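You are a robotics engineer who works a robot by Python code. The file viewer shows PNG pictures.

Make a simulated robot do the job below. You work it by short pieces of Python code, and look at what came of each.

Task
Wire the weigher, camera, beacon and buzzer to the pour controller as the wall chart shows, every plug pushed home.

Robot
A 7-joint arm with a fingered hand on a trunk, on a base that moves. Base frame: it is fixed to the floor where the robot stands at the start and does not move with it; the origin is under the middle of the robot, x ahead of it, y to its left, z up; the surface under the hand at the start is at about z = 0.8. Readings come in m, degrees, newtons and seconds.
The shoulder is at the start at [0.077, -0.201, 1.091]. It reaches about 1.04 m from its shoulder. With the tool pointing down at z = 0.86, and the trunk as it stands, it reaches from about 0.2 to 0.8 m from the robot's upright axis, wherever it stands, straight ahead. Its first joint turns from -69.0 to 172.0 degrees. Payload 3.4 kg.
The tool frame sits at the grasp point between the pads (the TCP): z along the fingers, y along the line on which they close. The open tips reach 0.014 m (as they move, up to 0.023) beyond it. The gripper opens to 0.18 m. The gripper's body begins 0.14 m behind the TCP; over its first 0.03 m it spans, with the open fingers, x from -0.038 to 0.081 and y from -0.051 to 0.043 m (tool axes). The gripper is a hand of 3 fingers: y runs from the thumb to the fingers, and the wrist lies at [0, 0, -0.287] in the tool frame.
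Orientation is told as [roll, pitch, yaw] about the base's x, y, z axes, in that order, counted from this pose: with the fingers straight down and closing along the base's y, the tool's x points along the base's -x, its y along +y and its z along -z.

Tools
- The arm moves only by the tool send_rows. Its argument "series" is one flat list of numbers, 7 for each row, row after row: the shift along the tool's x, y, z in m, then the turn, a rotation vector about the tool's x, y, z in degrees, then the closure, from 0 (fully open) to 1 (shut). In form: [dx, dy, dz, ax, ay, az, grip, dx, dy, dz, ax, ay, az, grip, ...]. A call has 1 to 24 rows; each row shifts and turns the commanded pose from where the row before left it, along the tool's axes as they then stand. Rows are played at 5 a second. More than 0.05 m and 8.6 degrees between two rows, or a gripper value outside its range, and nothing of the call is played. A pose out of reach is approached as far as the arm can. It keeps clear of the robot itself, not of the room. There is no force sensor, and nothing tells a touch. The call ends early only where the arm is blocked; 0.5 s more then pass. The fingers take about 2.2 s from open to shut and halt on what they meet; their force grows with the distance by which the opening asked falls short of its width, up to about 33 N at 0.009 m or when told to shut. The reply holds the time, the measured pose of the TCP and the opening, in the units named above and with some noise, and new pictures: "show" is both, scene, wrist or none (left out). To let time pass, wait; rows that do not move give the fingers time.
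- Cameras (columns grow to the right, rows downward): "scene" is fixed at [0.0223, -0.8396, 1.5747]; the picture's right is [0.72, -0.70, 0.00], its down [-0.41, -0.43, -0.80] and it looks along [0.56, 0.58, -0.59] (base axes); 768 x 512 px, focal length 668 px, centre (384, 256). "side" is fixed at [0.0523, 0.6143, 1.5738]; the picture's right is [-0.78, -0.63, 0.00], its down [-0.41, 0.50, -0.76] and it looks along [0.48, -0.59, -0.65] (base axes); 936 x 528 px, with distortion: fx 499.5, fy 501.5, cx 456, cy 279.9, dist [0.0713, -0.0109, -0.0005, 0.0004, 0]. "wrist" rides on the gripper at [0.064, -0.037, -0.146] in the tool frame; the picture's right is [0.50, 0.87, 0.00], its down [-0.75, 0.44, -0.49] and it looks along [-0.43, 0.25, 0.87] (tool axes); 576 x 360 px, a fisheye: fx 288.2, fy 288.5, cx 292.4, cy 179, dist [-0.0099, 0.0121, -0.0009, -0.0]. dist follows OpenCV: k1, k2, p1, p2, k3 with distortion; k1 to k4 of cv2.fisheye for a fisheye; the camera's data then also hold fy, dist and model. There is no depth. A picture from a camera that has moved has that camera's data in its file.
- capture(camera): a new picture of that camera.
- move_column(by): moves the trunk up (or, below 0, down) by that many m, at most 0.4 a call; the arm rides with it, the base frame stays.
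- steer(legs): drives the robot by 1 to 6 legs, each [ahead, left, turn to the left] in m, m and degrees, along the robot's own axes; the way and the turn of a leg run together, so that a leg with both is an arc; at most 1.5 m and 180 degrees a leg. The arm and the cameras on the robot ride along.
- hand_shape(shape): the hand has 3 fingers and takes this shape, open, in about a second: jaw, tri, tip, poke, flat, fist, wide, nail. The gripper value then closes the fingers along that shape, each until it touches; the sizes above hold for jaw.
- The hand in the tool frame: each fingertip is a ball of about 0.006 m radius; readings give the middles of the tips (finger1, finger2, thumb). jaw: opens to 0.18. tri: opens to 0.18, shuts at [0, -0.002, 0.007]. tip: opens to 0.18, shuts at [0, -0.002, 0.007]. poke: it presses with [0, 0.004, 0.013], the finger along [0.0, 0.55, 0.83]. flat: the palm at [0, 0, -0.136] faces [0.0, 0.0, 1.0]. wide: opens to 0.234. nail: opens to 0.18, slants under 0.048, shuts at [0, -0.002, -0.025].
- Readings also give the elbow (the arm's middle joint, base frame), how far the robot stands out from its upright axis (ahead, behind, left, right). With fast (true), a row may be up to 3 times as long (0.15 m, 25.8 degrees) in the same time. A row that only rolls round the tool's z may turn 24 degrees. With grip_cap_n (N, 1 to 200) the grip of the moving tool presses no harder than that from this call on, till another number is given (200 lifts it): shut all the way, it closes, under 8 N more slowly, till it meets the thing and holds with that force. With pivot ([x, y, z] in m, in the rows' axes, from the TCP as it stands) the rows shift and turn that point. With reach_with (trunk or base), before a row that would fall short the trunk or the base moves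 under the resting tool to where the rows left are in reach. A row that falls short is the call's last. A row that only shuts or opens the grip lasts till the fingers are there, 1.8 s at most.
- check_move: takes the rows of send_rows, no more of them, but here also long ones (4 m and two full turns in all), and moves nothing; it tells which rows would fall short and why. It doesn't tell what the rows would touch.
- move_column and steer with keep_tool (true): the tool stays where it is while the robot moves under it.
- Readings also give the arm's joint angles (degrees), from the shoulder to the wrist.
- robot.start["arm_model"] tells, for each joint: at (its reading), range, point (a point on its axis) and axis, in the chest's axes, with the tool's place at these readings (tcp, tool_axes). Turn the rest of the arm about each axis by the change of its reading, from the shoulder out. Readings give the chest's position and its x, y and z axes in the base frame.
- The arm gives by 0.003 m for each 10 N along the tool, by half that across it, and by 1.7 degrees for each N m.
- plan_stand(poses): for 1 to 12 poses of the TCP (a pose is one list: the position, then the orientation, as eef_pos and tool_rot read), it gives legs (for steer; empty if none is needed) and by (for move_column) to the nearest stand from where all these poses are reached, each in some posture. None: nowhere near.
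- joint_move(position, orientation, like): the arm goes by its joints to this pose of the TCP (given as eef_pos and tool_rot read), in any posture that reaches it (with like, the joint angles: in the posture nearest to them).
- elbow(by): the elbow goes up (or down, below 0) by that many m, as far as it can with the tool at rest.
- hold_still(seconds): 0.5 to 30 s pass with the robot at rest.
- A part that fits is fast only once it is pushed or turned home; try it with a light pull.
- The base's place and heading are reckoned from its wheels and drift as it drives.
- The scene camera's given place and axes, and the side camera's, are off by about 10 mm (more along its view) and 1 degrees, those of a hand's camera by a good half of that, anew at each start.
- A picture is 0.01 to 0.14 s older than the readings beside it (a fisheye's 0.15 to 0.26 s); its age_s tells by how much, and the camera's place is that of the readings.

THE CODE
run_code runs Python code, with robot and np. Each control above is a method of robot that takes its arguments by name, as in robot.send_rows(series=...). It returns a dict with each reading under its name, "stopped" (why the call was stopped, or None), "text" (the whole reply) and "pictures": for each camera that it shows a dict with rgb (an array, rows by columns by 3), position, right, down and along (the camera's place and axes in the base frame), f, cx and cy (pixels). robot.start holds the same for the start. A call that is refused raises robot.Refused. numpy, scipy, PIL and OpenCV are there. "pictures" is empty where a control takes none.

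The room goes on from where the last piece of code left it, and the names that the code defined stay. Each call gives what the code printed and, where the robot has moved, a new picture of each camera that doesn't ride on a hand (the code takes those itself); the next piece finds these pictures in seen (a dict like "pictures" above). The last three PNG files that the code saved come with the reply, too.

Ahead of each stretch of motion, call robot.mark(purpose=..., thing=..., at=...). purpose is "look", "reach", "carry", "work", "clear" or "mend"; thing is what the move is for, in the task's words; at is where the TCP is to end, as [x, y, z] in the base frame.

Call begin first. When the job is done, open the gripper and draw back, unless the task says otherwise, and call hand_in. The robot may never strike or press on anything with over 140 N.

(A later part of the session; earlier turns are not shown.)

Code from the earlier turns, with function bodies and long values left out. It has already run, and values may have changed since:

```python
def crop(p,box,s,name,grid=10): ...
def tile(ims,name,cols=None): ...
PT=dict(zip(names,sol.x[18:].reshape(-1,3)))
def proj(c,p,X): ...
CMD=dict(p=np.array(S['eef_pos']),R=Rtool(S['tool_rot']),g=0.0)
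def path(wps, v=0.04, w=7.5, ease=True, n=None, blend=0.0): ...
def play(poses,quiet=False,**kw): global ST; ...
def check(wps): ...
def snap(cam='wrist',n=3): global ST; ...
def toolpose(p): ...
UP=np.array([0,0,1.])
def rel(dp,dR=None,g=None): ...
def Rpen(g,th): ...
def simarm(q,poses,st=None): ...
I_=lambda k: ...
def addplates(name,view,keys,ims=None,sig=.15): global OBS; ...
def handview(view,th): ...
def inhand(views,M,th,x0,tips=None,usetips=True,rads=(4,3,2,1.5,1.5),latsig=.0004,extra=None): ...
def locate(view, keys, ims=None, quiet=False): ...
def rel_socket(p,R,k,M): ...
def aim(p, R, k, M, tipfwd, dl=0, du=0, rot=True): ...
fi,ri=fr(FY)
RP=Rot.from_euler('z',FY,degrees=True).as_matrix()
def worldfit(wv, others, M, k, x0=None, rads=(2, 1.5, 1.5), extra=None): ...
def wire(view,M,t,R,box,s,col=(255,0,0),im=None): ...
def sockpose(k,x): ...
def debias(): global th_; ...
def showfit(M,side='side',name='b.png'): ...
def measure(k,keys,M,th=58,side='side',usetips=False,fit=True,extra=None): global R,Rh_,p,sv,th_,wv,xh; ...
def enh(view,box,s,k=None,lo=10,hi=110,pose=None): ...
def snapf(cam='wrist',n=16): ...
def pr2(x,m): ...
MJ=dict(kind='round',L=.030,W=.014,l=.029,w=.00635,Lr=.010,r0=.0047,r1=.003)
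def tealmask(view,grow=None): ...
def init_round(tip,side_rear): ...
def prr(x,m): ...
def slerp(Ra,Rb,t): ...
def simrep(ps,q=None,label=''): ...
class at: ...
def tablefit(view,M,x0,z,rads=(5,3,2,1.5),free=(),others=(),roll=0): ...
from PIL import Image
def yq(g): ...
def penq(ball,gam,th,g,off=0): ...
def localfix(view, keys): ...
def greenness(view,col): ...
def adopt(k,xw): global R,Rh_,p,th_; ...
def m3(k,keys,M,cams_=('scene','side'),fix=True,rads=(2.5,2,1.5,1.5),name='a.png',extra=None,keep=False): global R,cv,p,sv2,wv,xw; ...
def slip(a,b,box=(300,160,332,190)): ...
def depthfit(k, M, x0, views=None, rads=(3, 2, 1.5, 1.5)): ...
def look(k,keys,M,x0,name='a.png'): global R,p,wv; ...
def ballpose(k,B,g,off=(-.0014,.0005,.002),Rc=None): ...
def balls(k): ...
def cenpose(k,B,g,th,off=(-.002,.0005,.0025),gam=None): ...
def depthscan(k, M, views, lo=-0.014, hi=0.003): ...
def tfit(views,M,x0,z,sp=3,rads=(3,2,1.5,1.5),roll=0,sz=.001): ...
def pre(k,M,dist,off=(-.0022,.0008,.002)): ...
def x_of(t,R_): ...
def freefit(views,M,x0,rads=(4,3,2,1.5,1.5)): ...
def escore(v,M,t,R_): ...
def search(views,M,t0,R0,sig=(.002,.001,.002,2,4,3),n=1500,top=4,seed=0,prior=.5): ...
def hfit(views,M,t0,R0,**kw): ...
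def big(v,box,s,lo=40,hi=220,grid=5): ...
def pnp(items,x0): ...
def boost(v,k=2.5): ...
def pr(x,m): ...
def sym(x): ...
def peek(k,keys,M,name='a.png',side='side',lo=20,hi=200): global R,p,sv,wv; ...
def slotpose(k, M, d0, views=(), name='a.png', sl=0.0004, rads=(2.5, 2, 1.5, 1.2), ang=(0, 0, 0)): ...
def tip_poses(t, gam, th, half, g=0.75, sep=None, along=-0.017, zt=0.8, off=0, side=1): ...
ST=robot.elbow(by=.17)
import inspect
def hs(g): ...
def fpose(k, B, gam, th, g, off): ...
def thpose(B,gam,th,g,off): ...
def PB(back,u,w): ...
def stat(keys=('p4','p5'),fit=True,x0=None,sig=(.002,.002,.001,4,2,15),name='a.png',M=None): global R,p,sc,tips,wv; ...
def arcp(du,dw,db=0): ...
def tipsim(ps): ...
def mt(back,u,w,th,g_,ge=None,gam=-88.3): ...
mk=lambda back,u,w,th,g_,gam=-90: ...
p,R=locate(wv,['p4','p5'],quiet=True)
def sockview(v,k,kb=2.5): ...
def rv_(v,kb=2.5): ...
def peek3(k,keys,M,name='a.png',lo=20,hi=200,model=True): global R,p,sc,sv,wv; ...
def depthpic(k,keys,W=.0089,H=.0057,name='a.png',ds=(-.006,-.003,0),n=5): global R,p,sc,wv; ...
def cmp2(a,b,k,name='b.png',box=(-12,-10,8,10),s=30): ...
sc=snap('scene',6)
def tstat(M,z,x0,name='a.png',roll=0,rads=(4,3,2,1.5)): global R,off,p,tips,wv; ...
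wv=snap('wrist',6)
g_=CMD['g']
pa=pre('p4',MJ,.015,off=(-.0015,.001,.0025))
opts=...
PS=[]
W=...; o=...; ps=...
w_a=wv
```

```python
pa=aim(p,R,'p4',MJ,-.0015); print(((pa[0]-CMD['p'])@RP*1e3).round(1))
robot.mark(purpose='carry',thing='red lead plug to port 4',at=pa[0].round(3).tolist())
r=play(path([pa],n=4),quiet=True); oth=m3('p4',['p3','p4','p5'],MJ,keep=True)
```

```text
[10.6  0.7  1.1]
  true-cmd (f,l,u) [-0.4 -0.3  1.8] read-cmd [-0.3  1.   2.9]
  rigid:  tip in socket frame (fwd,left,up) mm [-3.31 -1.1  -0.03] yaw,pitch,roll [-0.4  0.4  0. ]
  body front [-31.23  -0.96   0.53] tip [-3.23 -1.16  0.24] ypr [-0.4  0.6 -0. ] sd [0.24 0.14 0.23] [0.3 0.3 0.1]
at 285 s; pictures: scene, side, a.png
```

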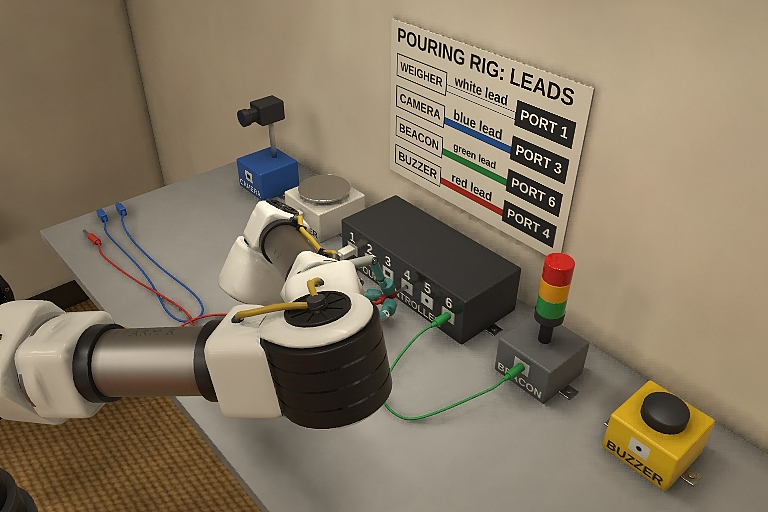

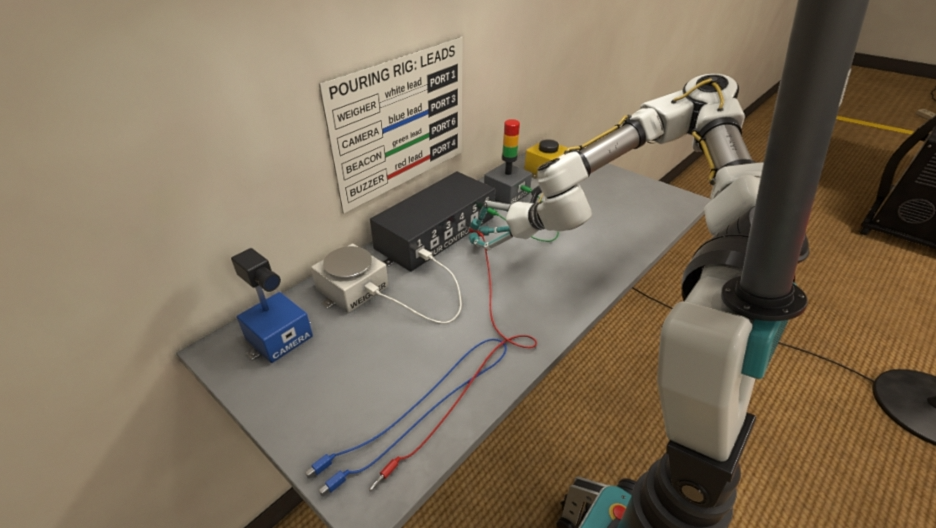

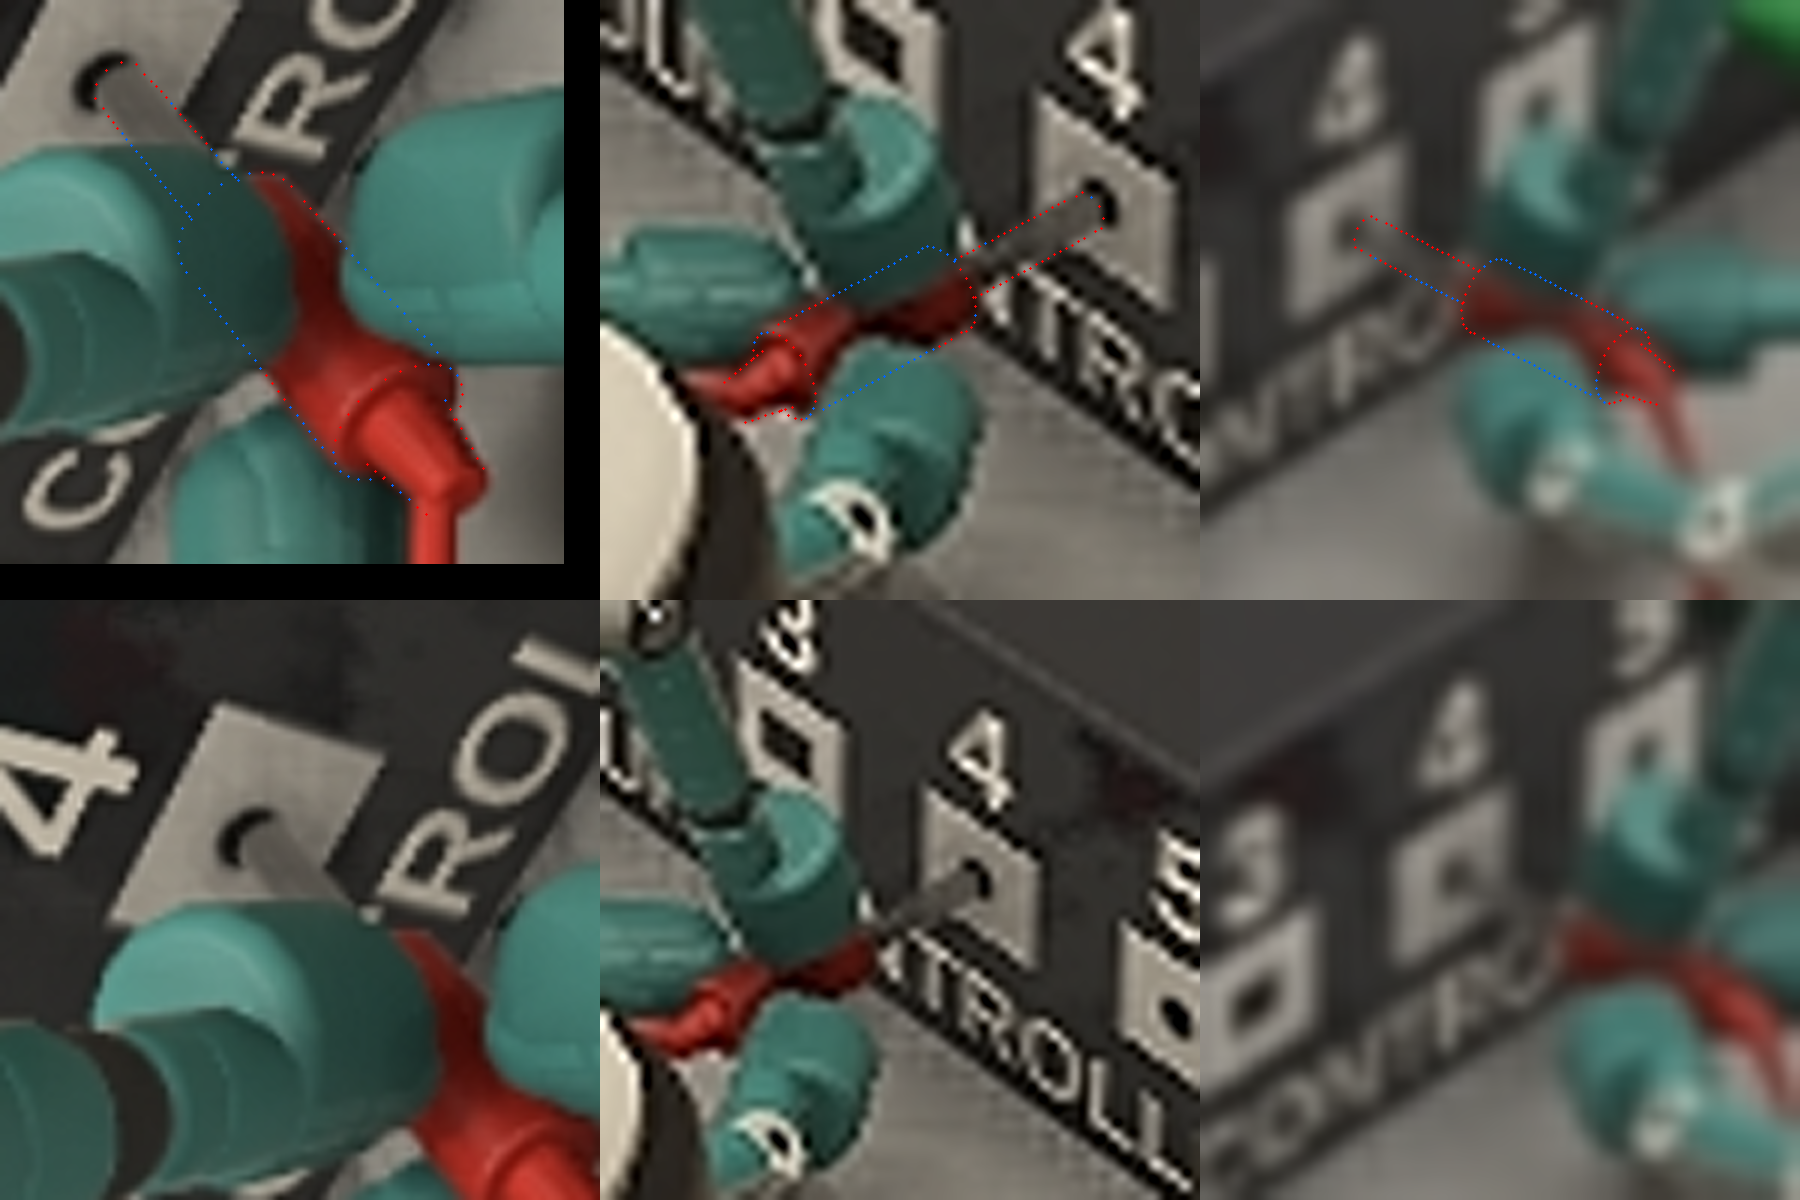

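```python
robot.mark(purpose='work',thing='red lead plug into port 4',at=(CMD['p']+.031*fi).round(3).tolist())
w_a=wv
r=play([rel(-ri*.001+fi*.0005),rel(-ri*.0013+fi*.002),rel(-ri*.0013+fi*.0045),rel(-ri*.0013+fi*.0075)],quiet=True); oth=m3('p4',['p3','p4','p5'],MJ,keep=True); slip(w_a,wv)
```

```text
true-cmd (f,l,u) [-2.1  0.1  2.9] read-cmd [-0.9  0.3  3.1]
  rigid:  tip in socket frame (fwd,left,up) mm [2.46 0.77 1.01] yaw,pitch,roll [-0.3  0.5  0.1]
  body front [-24.88   0.44   0.87] tip [ 3.08  0.04 -0.66] ypr [-0.8  3.1  0. ] sd [0.25 0.16 0.24] [0.3 0.4 0.1]
  plug shift in wrist picture px [-0.75  0.25]
at 286 s; pictures: scene, side, a.png
```

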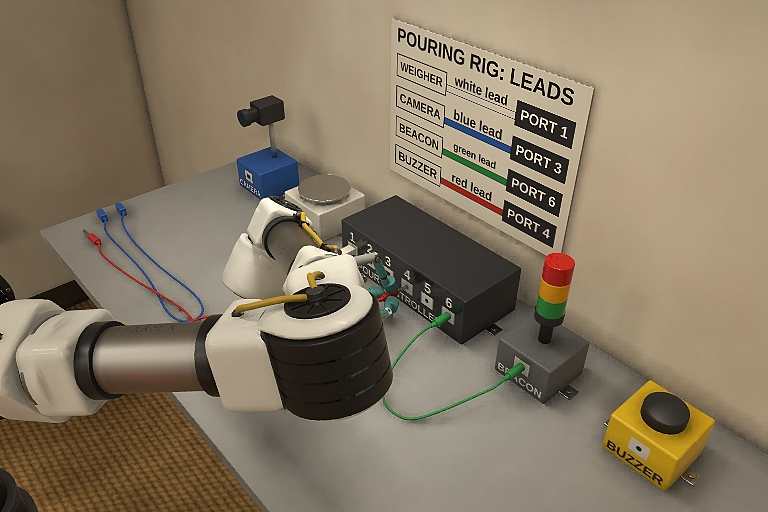

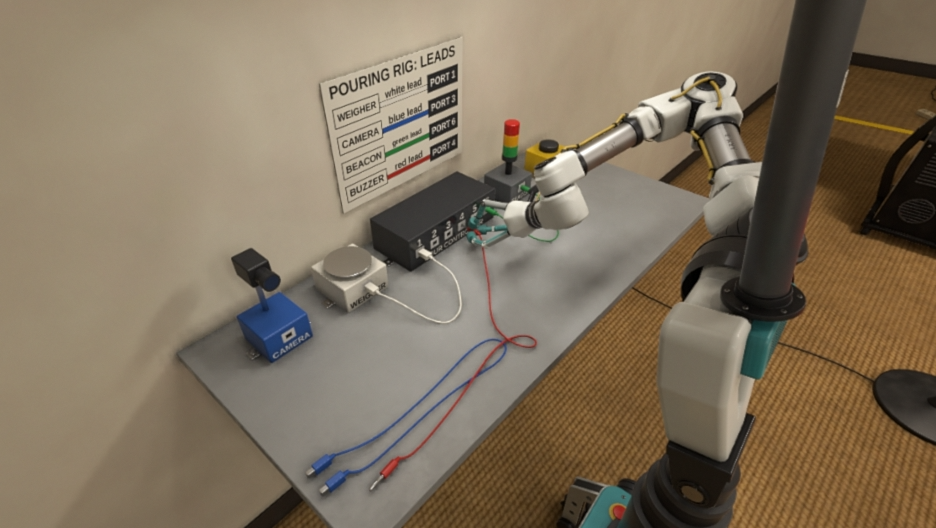

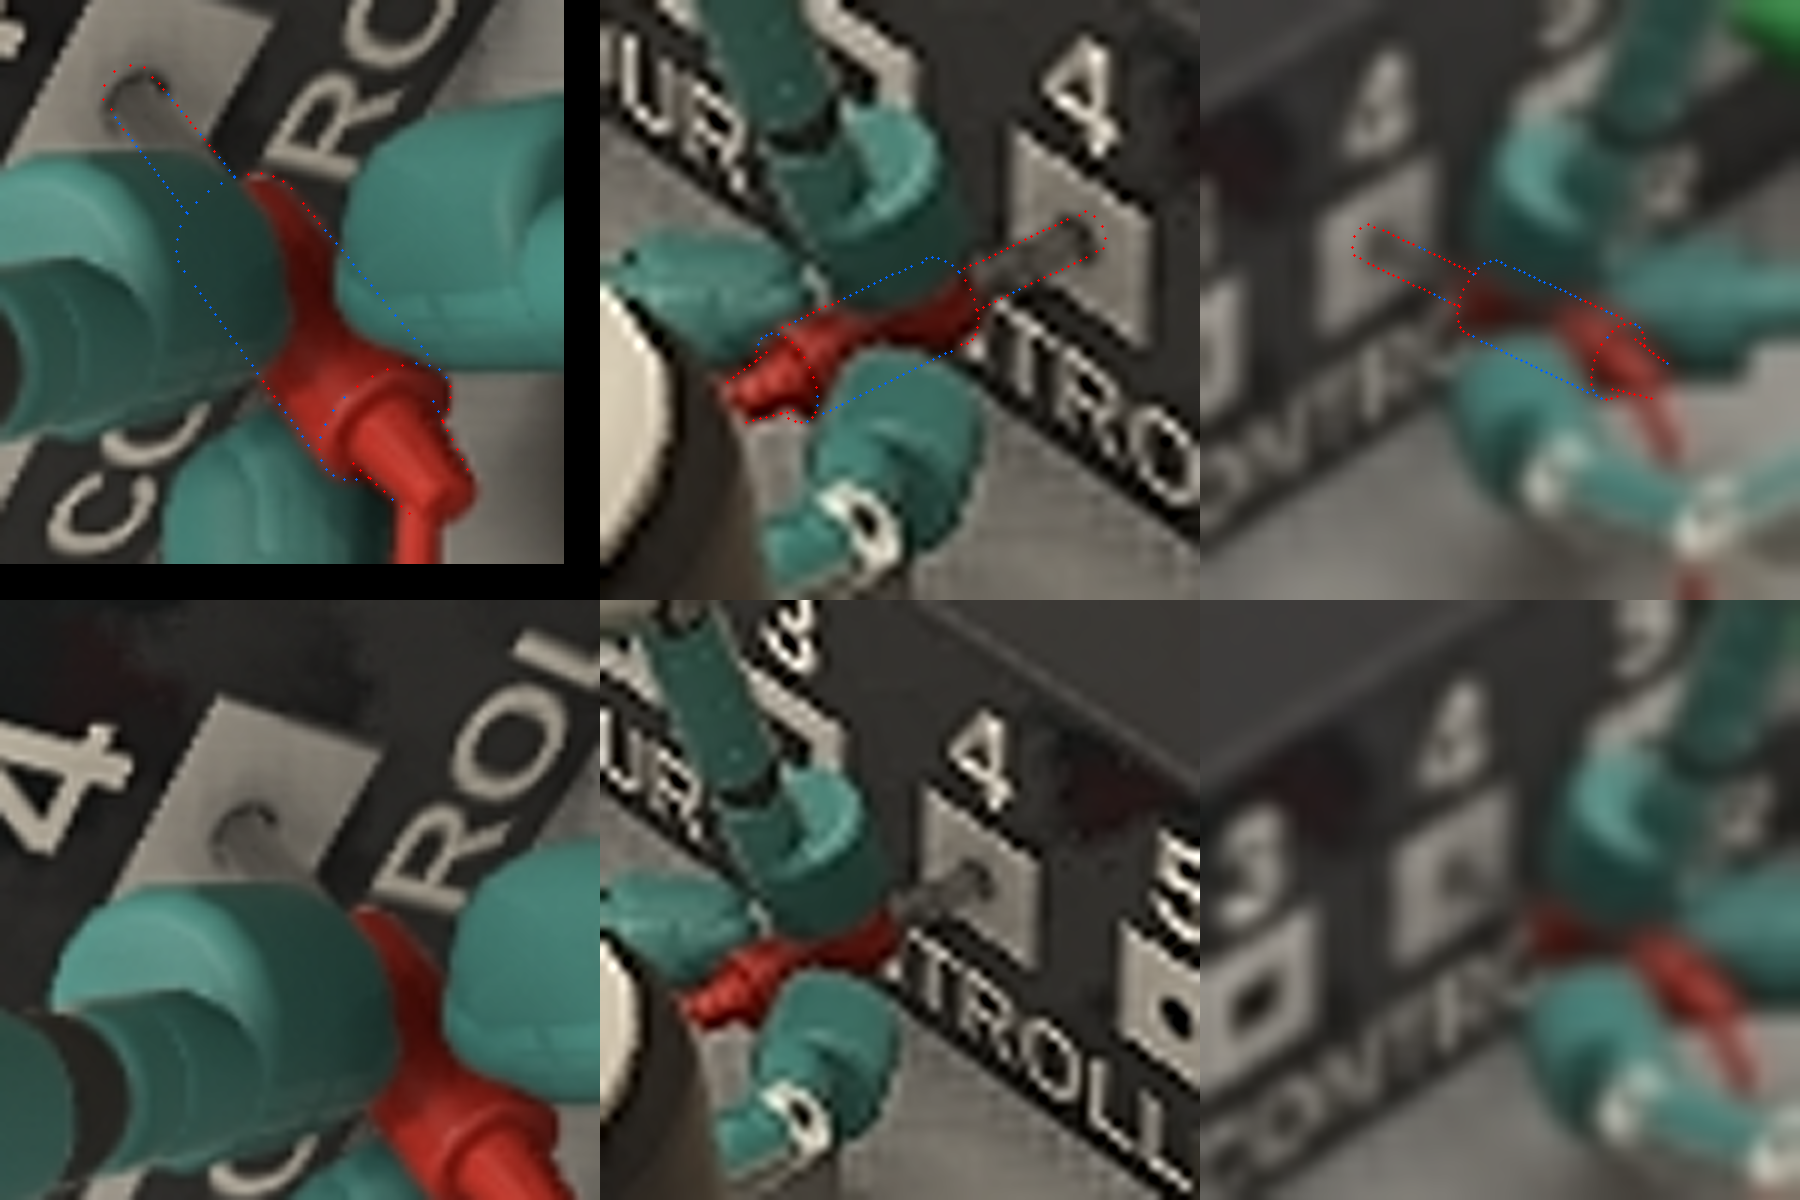

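```python
w_a=wv
r=play([rel(fi*a*1e-3-UP*u*1e-3+ri*l*1e-3) for a,u,l in ((2,.7,.3),(5.5,1.1,.6),(9,1.1,.7),(12.5,1.1,.7),(15,1.1,.7))],quiet=True)
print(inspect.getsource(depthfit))
x=look('p4',['p3','p4','p5'],MJ,np.array([-.012,0,0,0,0,0])); balls('p4'); slip(w_a,wv)
```

```text
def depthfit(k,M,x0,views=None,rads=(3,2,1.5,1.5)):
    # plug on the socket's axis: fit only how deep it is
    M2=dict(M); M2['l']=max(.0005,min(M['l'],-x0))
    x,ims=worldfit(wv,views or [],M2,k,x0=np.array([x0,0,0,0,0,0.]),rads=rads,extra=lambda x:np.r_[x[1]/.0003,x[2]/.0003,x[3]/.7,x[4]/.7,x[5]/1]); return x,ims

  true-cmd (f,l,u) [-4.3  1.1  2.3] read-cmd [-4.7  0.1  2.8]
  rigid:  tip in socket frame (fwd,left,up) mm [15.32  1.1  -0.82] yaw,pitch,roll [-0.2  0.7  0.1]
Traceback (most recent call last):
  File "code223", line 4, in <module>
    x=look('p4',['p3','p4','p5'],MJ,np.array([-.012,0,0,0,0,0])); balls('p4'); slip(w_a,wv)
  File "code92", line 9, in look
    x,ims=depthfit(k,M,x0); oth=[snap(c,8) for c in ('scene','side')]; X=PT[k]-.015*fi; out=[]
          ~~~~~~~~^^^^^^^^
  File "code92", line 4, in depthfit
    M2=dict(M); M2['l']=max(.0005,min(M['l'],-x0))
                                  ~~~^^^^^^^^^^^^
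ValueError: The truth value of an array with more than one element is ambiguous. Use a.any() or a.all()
at 288 s; pictures: scene, side
```

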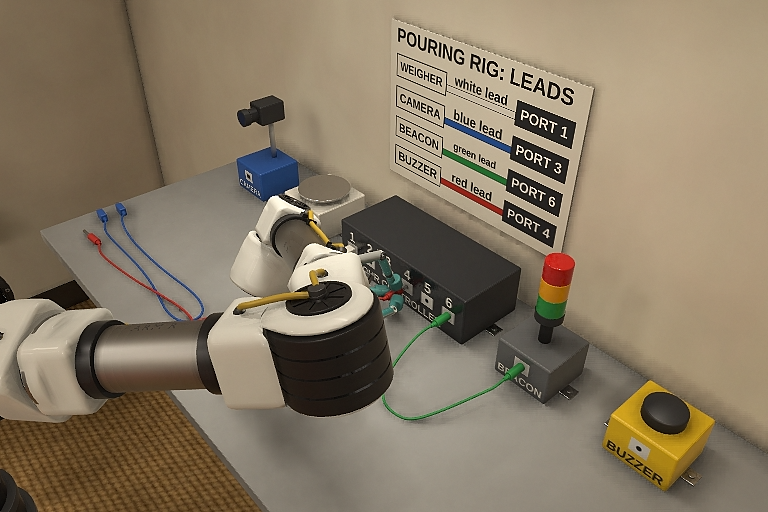

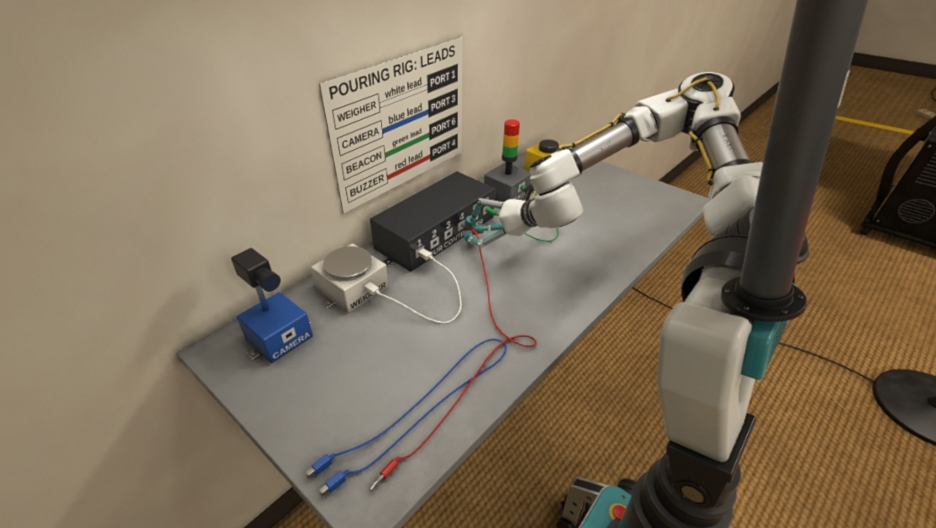

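```python
x=look('p4',['p3','p4','p5'],MJ,-.013); balls('p4'); slip(w_a,wv)
Image.fromarray(crop(wv,(230,80,420,260),6,None,0)).save('b.png')
```

```text
true-cmd (f,l,u) [-4.3  1.1  2.3] read-cmd [-4.7  0.1  2.8]
  rigid:  tip in socket frame (fwd,left,up) mm [15.32  1.1  -0.81] yaw,pitch,roll [-0.2  0.7  0.1]
  body front [-13.85   0.23   0.08] tip [-0.85 -0.02 -0.03] ypr [-1.1  0.5 -0. ] sd [0.34 0.17 0.28] [0.4 0.6 0.1]
  balls in socket frame [[-33.4, -8.3, -1.4], [-32.6, 13.7, -1.9], [-26.9, 2.0, 8.8]]
  plug shift in wrist picture px [3.5 1.5]
at 288 s; pictures: a.png, b.png
```

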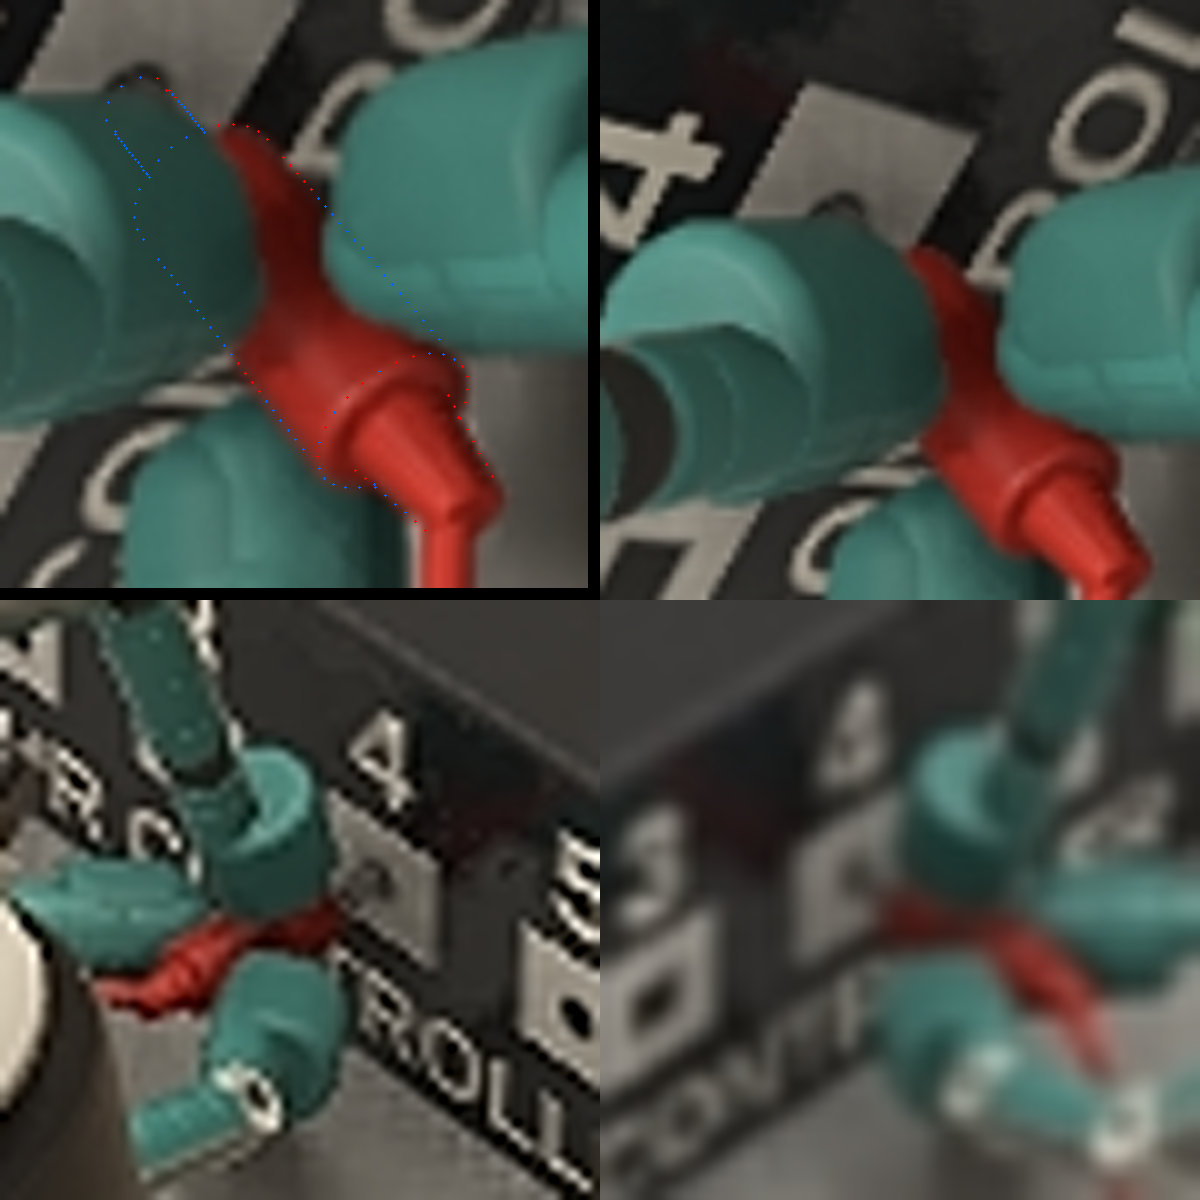

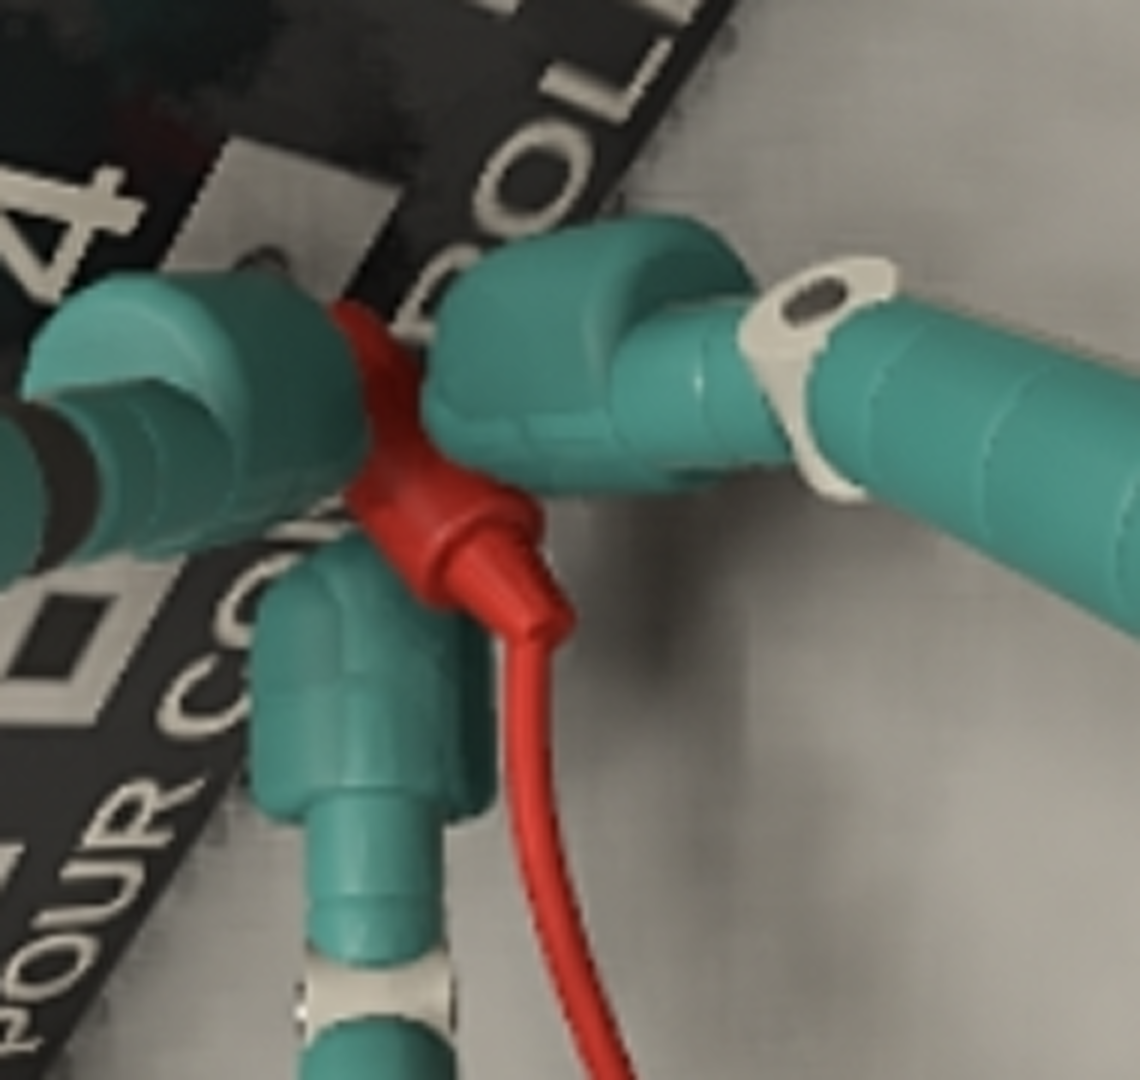

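```python
def regrip(k,d,th=61,off=(.0003,.0008,.0024),gam=None,back=.0112,run=True,z=-.0004):
    B=np.array([d-MJ['L']-back,0,z])
    a=rel(-fi*.003,g=.90); b=rel(-fi*.005+UP*.001,g=.865)
    c=cenpose(k,B-[.001,0,0],.875,th,off,gam)
    with at(b): ps=[a,b]+path([c],n=4)
    ps+=[cenpose(k,B-[.0005,0,0],.93,th,off,gam),cenpose(k,B,.97,th,off,gam),cenpose(k,B,.995,th,off,gam),cenpose(k,B,.995,th,off,gam)]
    simrep(ps)
    if run: return play(ps,grip_cap_n=15)
regrip('p4',-.0139,run=False)
```

```text
10 rows end [ 123.   60. -122.  135. -156.   69.   98.] elb [ 0.29 -0.52  1.15] low 1.15 marg [44. 81. 25.  9.  8. 46. 74.] err 0.0 dq 4.0
at 288 s; pictures: none, as the robot has not moved
```

```python
regrip('p4',-.0139)
x=look('p4',['p3','p4','p5'],MJ,-.0139); balls('p4')
Image.fromarray(crop(wv,(210,60,420,240),6,None,0)).save('b.png')
```

```text
10 rows end [ 123.   60. -122.  135. -156.   69.   98.] elb [ 0.29 -0.52  1.15] low 1.15 marg [44. 81. 25.  9.  8. 46. 74.] err 0.0 dq 4.0
t 290.6 pos [0.6388, -0.2284, 0.8521] rot [-60.7, 0.2, 86.3] w 0.0083 stop None
  tips [[0.0029, 0.0022, 0.0049], [-0.0052, 0.0028, 0.005], [0.0008, -0.0073, 0.005]] q [122.5, 59.3, -121.1, 135.2, -155.4, 71.1, 98.2]
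  err mm [-2.0256  2.7787  4.3687] deg [-0.18  0.31 -0.31]
  true-cmd (f,l,u) [-0.9  1.5  2.9] read-cmd [-1.1  0.9  2.4]
  rigid:  tip in socket frame (fwd,left,up) mm [-11.52  -0.38   4.18] yaw,pitch,roll [-0.2 -5.9  0.1]
  body front [-12.17  -0.84  -0.37] tip [ 1.73 -0.51 -0.27] ypr [ 1.4 -0.4 -0. ] sd [0.51 0.16 0.26] [0.4 0.6 0.1]
  balls in socket frame [[-59.3, -2.2, -0.9], [-59.5, 5.9, -1.4], [-54.6, -0.1, 7.4]]
at 293 s; pictures: scene, side, a.png, b.png
```

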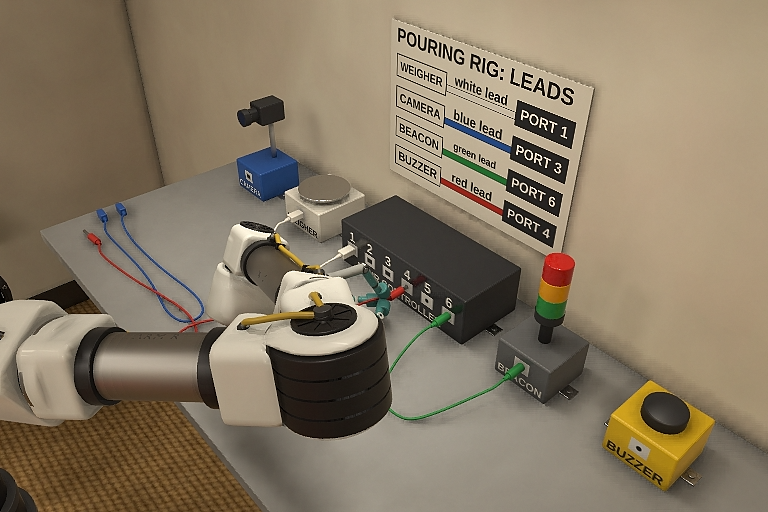

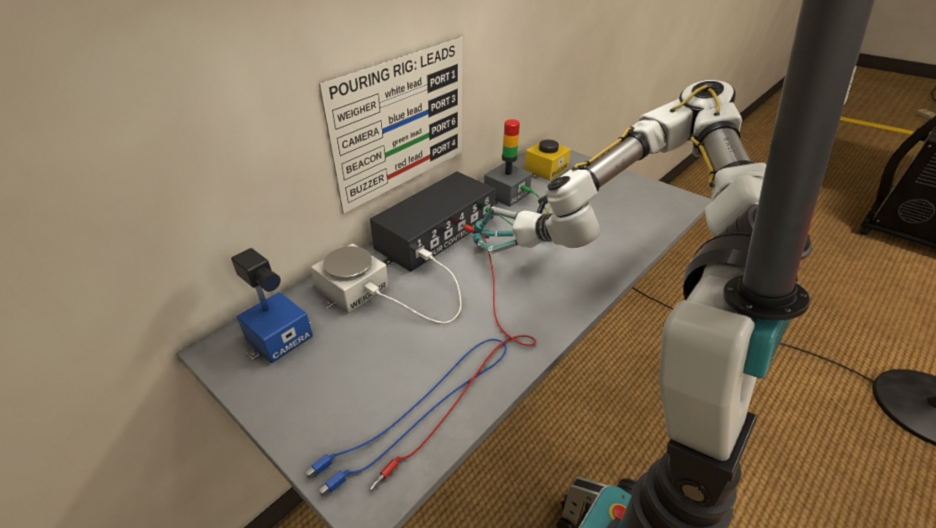

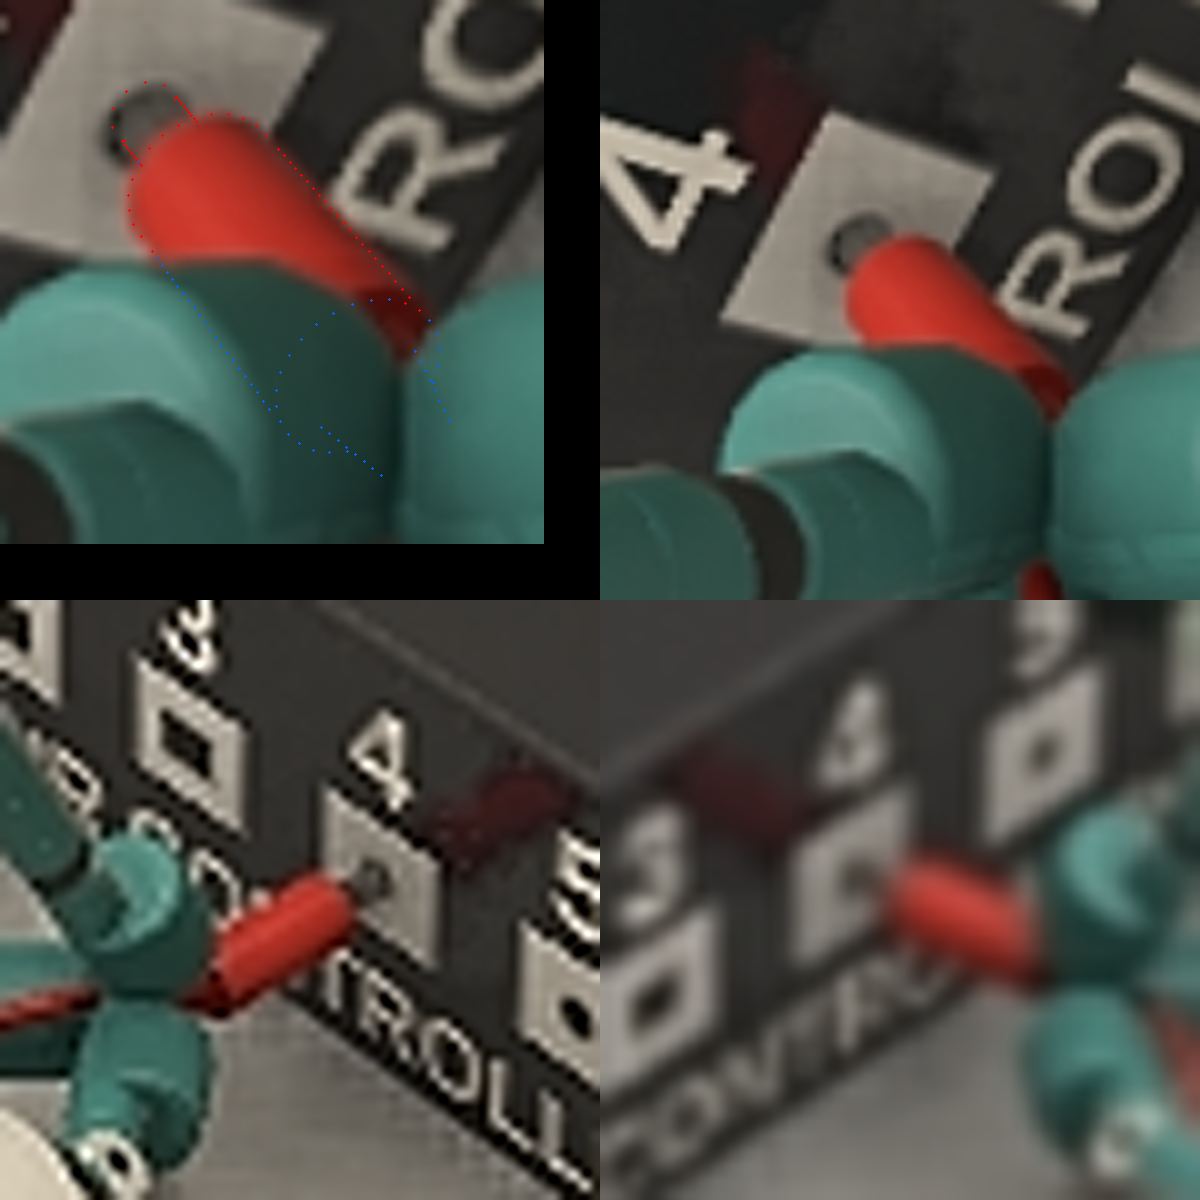

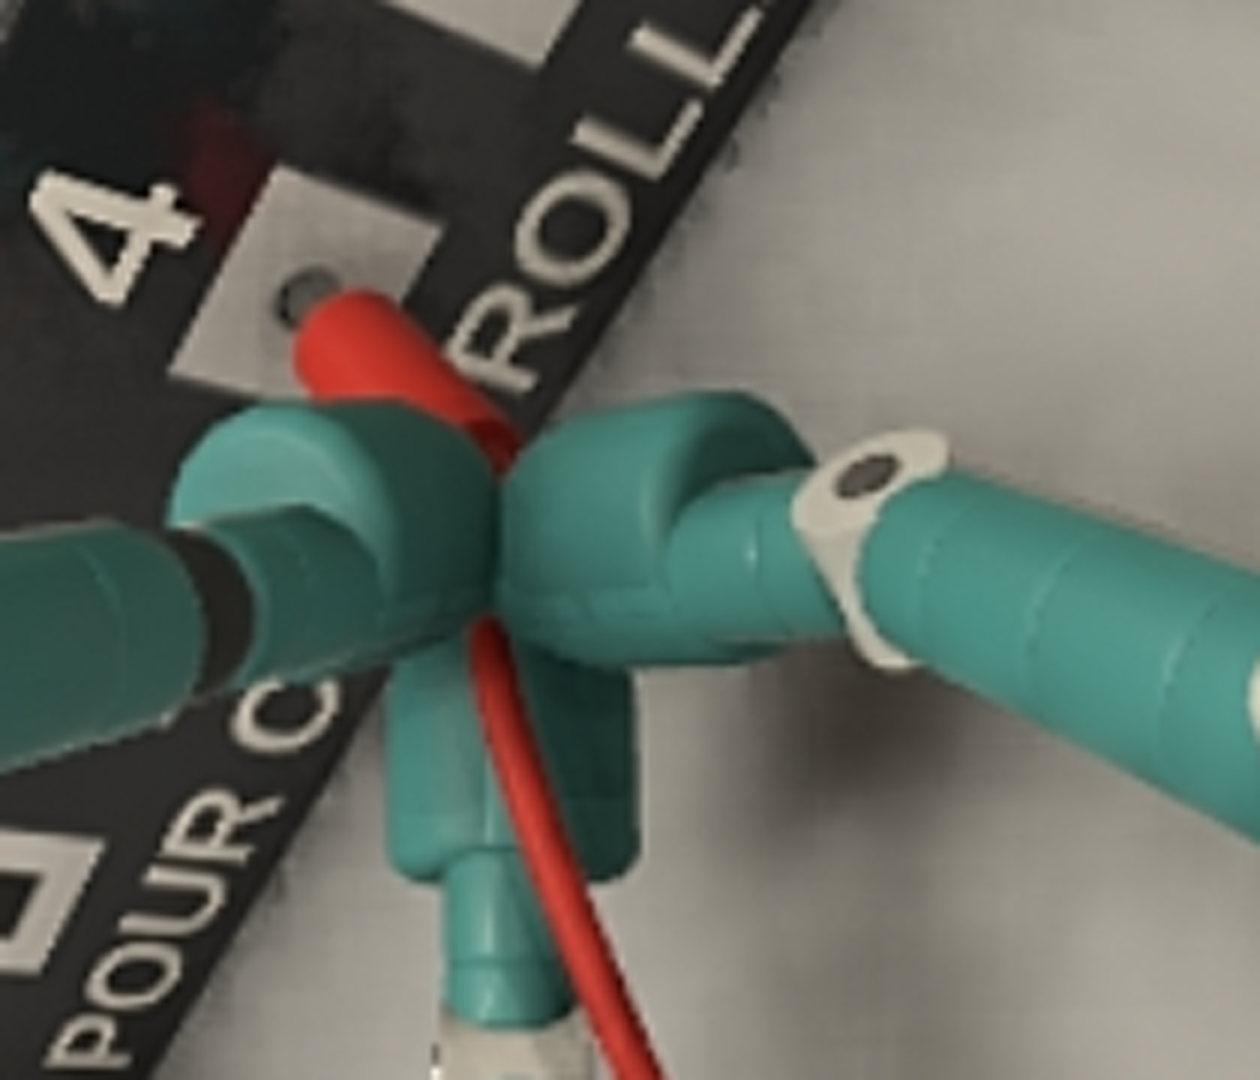

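```python
r=play([rel(fi*a*1e-3-UP*u*1e-3+ri*l*1e-3) for a,u,l in ((1,.6,.7),(3.5,1,1.3),(6.5,1,1.5),(9,1,1.6))],quiet=True)
def lk(k,keys,d,M=MJ):
    x=look(k,keys,M,d); balls(k); print('  scan',depthscan(k,M,[wv])); return x
x=lk('p4',['p3','p4','p5'],-.009)
```

```text
true-cmd (f,l,u) [-7.1  2.2  2.9] read-cmd [-8.3  1.4  2.9]
  rigid:  tip in socket frame (fwd,left,up) mm [-8.74 -1.1   2.99] yaw,pitch,roll [ 0.  -5.7  0.1]
  body front [-6.85 -0.66 -0.34] tip [ 2.15 -0.44 -0.26] ypr [ 1.4 -0.5 -0. ] sd [0.64 0.17 0.27] [0.5 0.6 0.1]
  balls in socket frame [[-56.4, -3.1, -2.9], [-55.8, 5.8, -3.2], [-51.5, 0.2, 4.6]]
  scan -0.01275
at 295 s; pictures: scene, side, a.png
```

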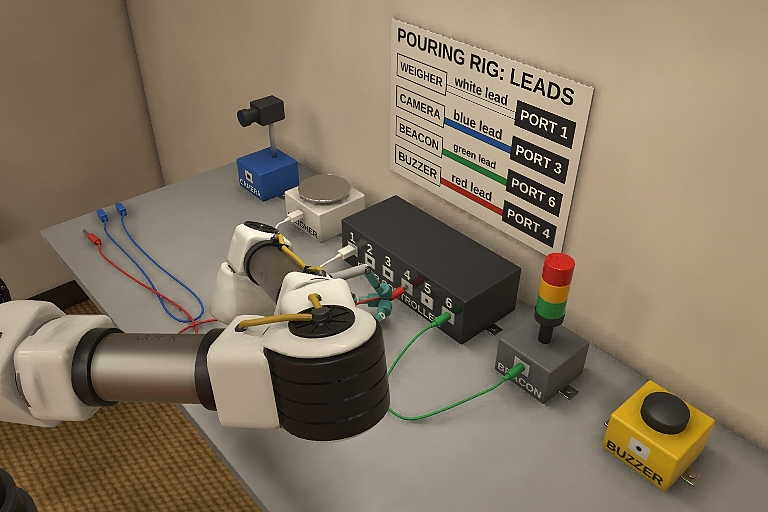

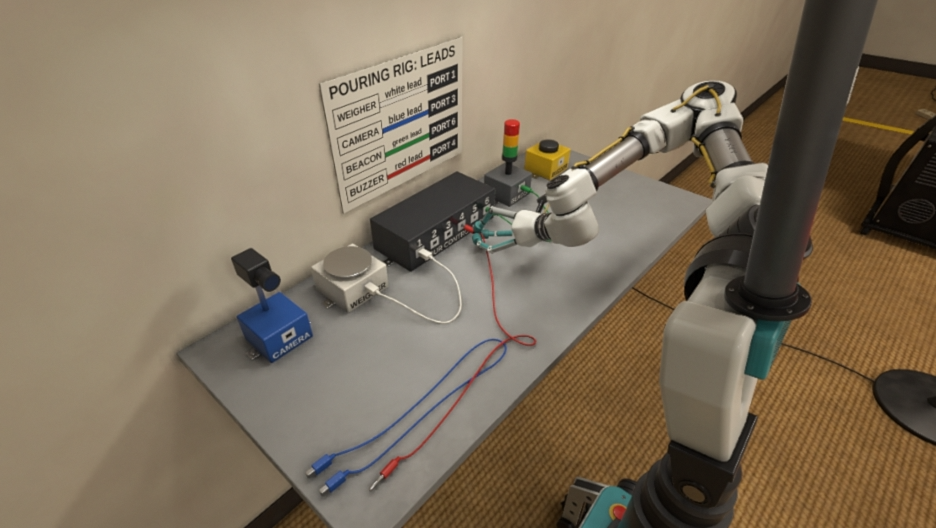

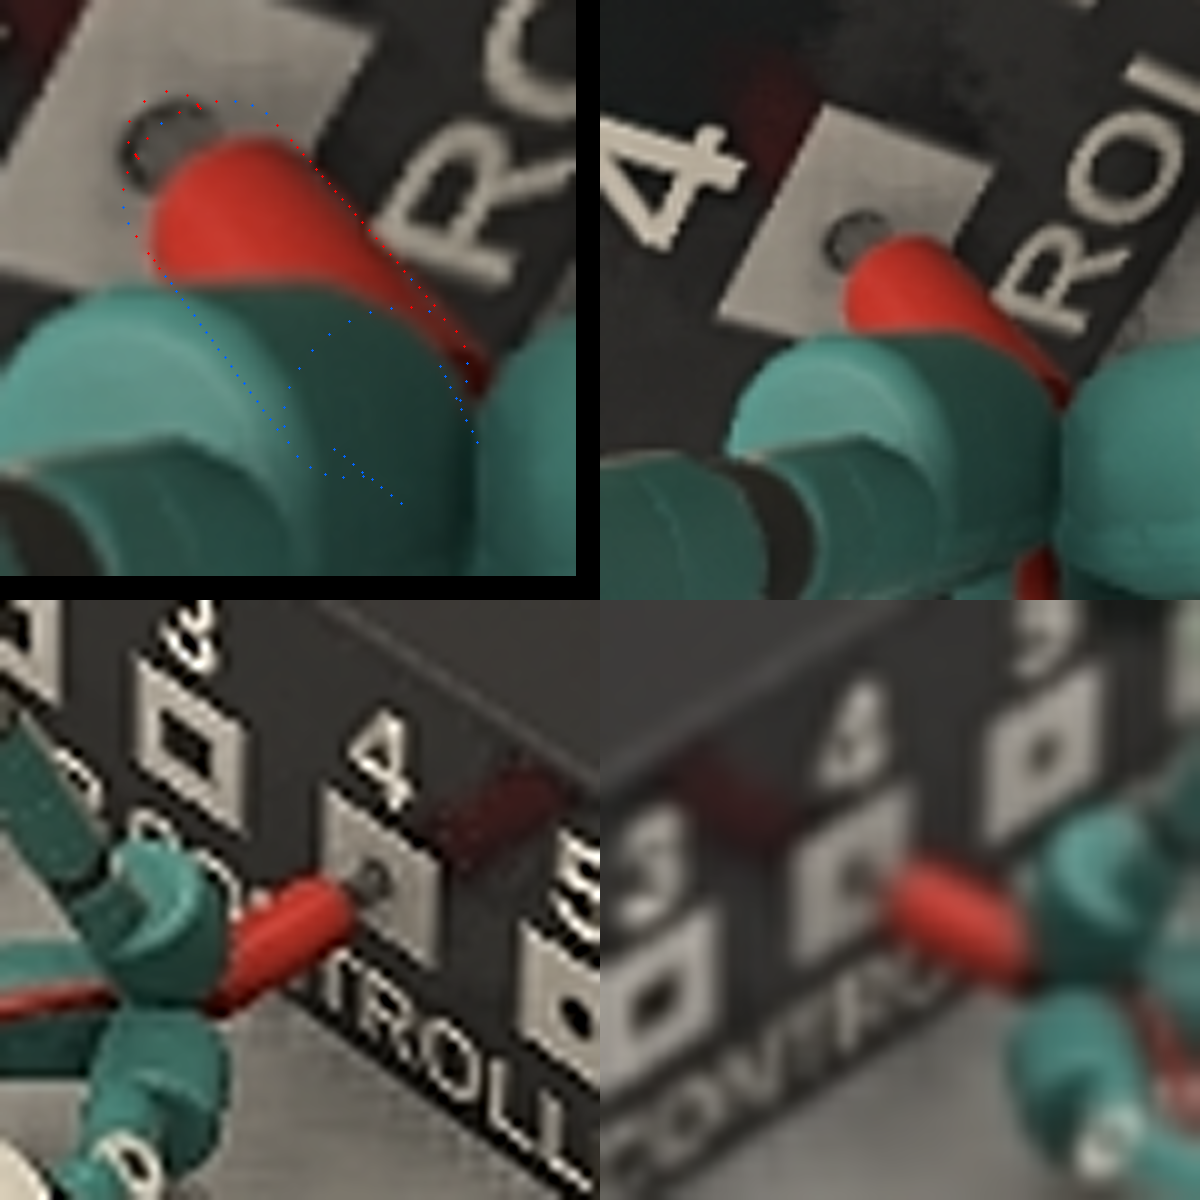

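```python
r=play([rel(fi*a*1e-3+UP*u*1e-3+ri*l*1e-3) for a,u,l in ((.5,1,-.3),(2.2,1.4,-.4),(4,1.5,-.4))],quiet=True)
def lk(k,keys,M=MJ,name='a.png'):
    global wv,p,R,sc
    wv=snap(n=5); p,R=locate(wv,keys,quiet=True); print('  true-cmd',(RP.T@(p-CMD['p'])*1e3).round(1),'read-cmd',(RP.T@(toolpose(wv)[0]-CMD['p'])*1e3).round(1)); balls(k)
    d=depthscan(k,M,[wv],lo=-.016); x,ims=depthfit(k,M,d,rads=(1.5,1.2)); sc=snap('scene',5); print('  scan',round(d,4),'scene',round(depthscan(k,M,[sc],lo=-.016),4))
    u=proj('scene',sc,PT[k]-.02*fi)[0].astype(int)
    tile(ims+[crop(wv,(220,70,380,230),4,None,0),crop(sc,(u[0]-27,u[1]-27,u[0]+27,u[1]+27),12,None,0)],name); return d
d=lk('p4',['p3','p4','p5'])
```

```text
true-cmd [-6.4  1.6  1.8] read-cmd [-6.2 -0.2  1.4]
  balls in socket frame [[-53.6, -3.1, -2.4], [-51.1, 5.6, -2.7], [-50.9, -0.8, 2.5]]
  body front [-9.92 -0.55 -0.27] tip [ 0.33 -0.53 -0.24] ypr [ 0.1 -0.2 -0. ] sd [0.48 0.17 0.26] [0.5 0.6 0.1]
  scan -0.0102 scene -0.0097
at 296 s; pictures: scene, side, a.png
```

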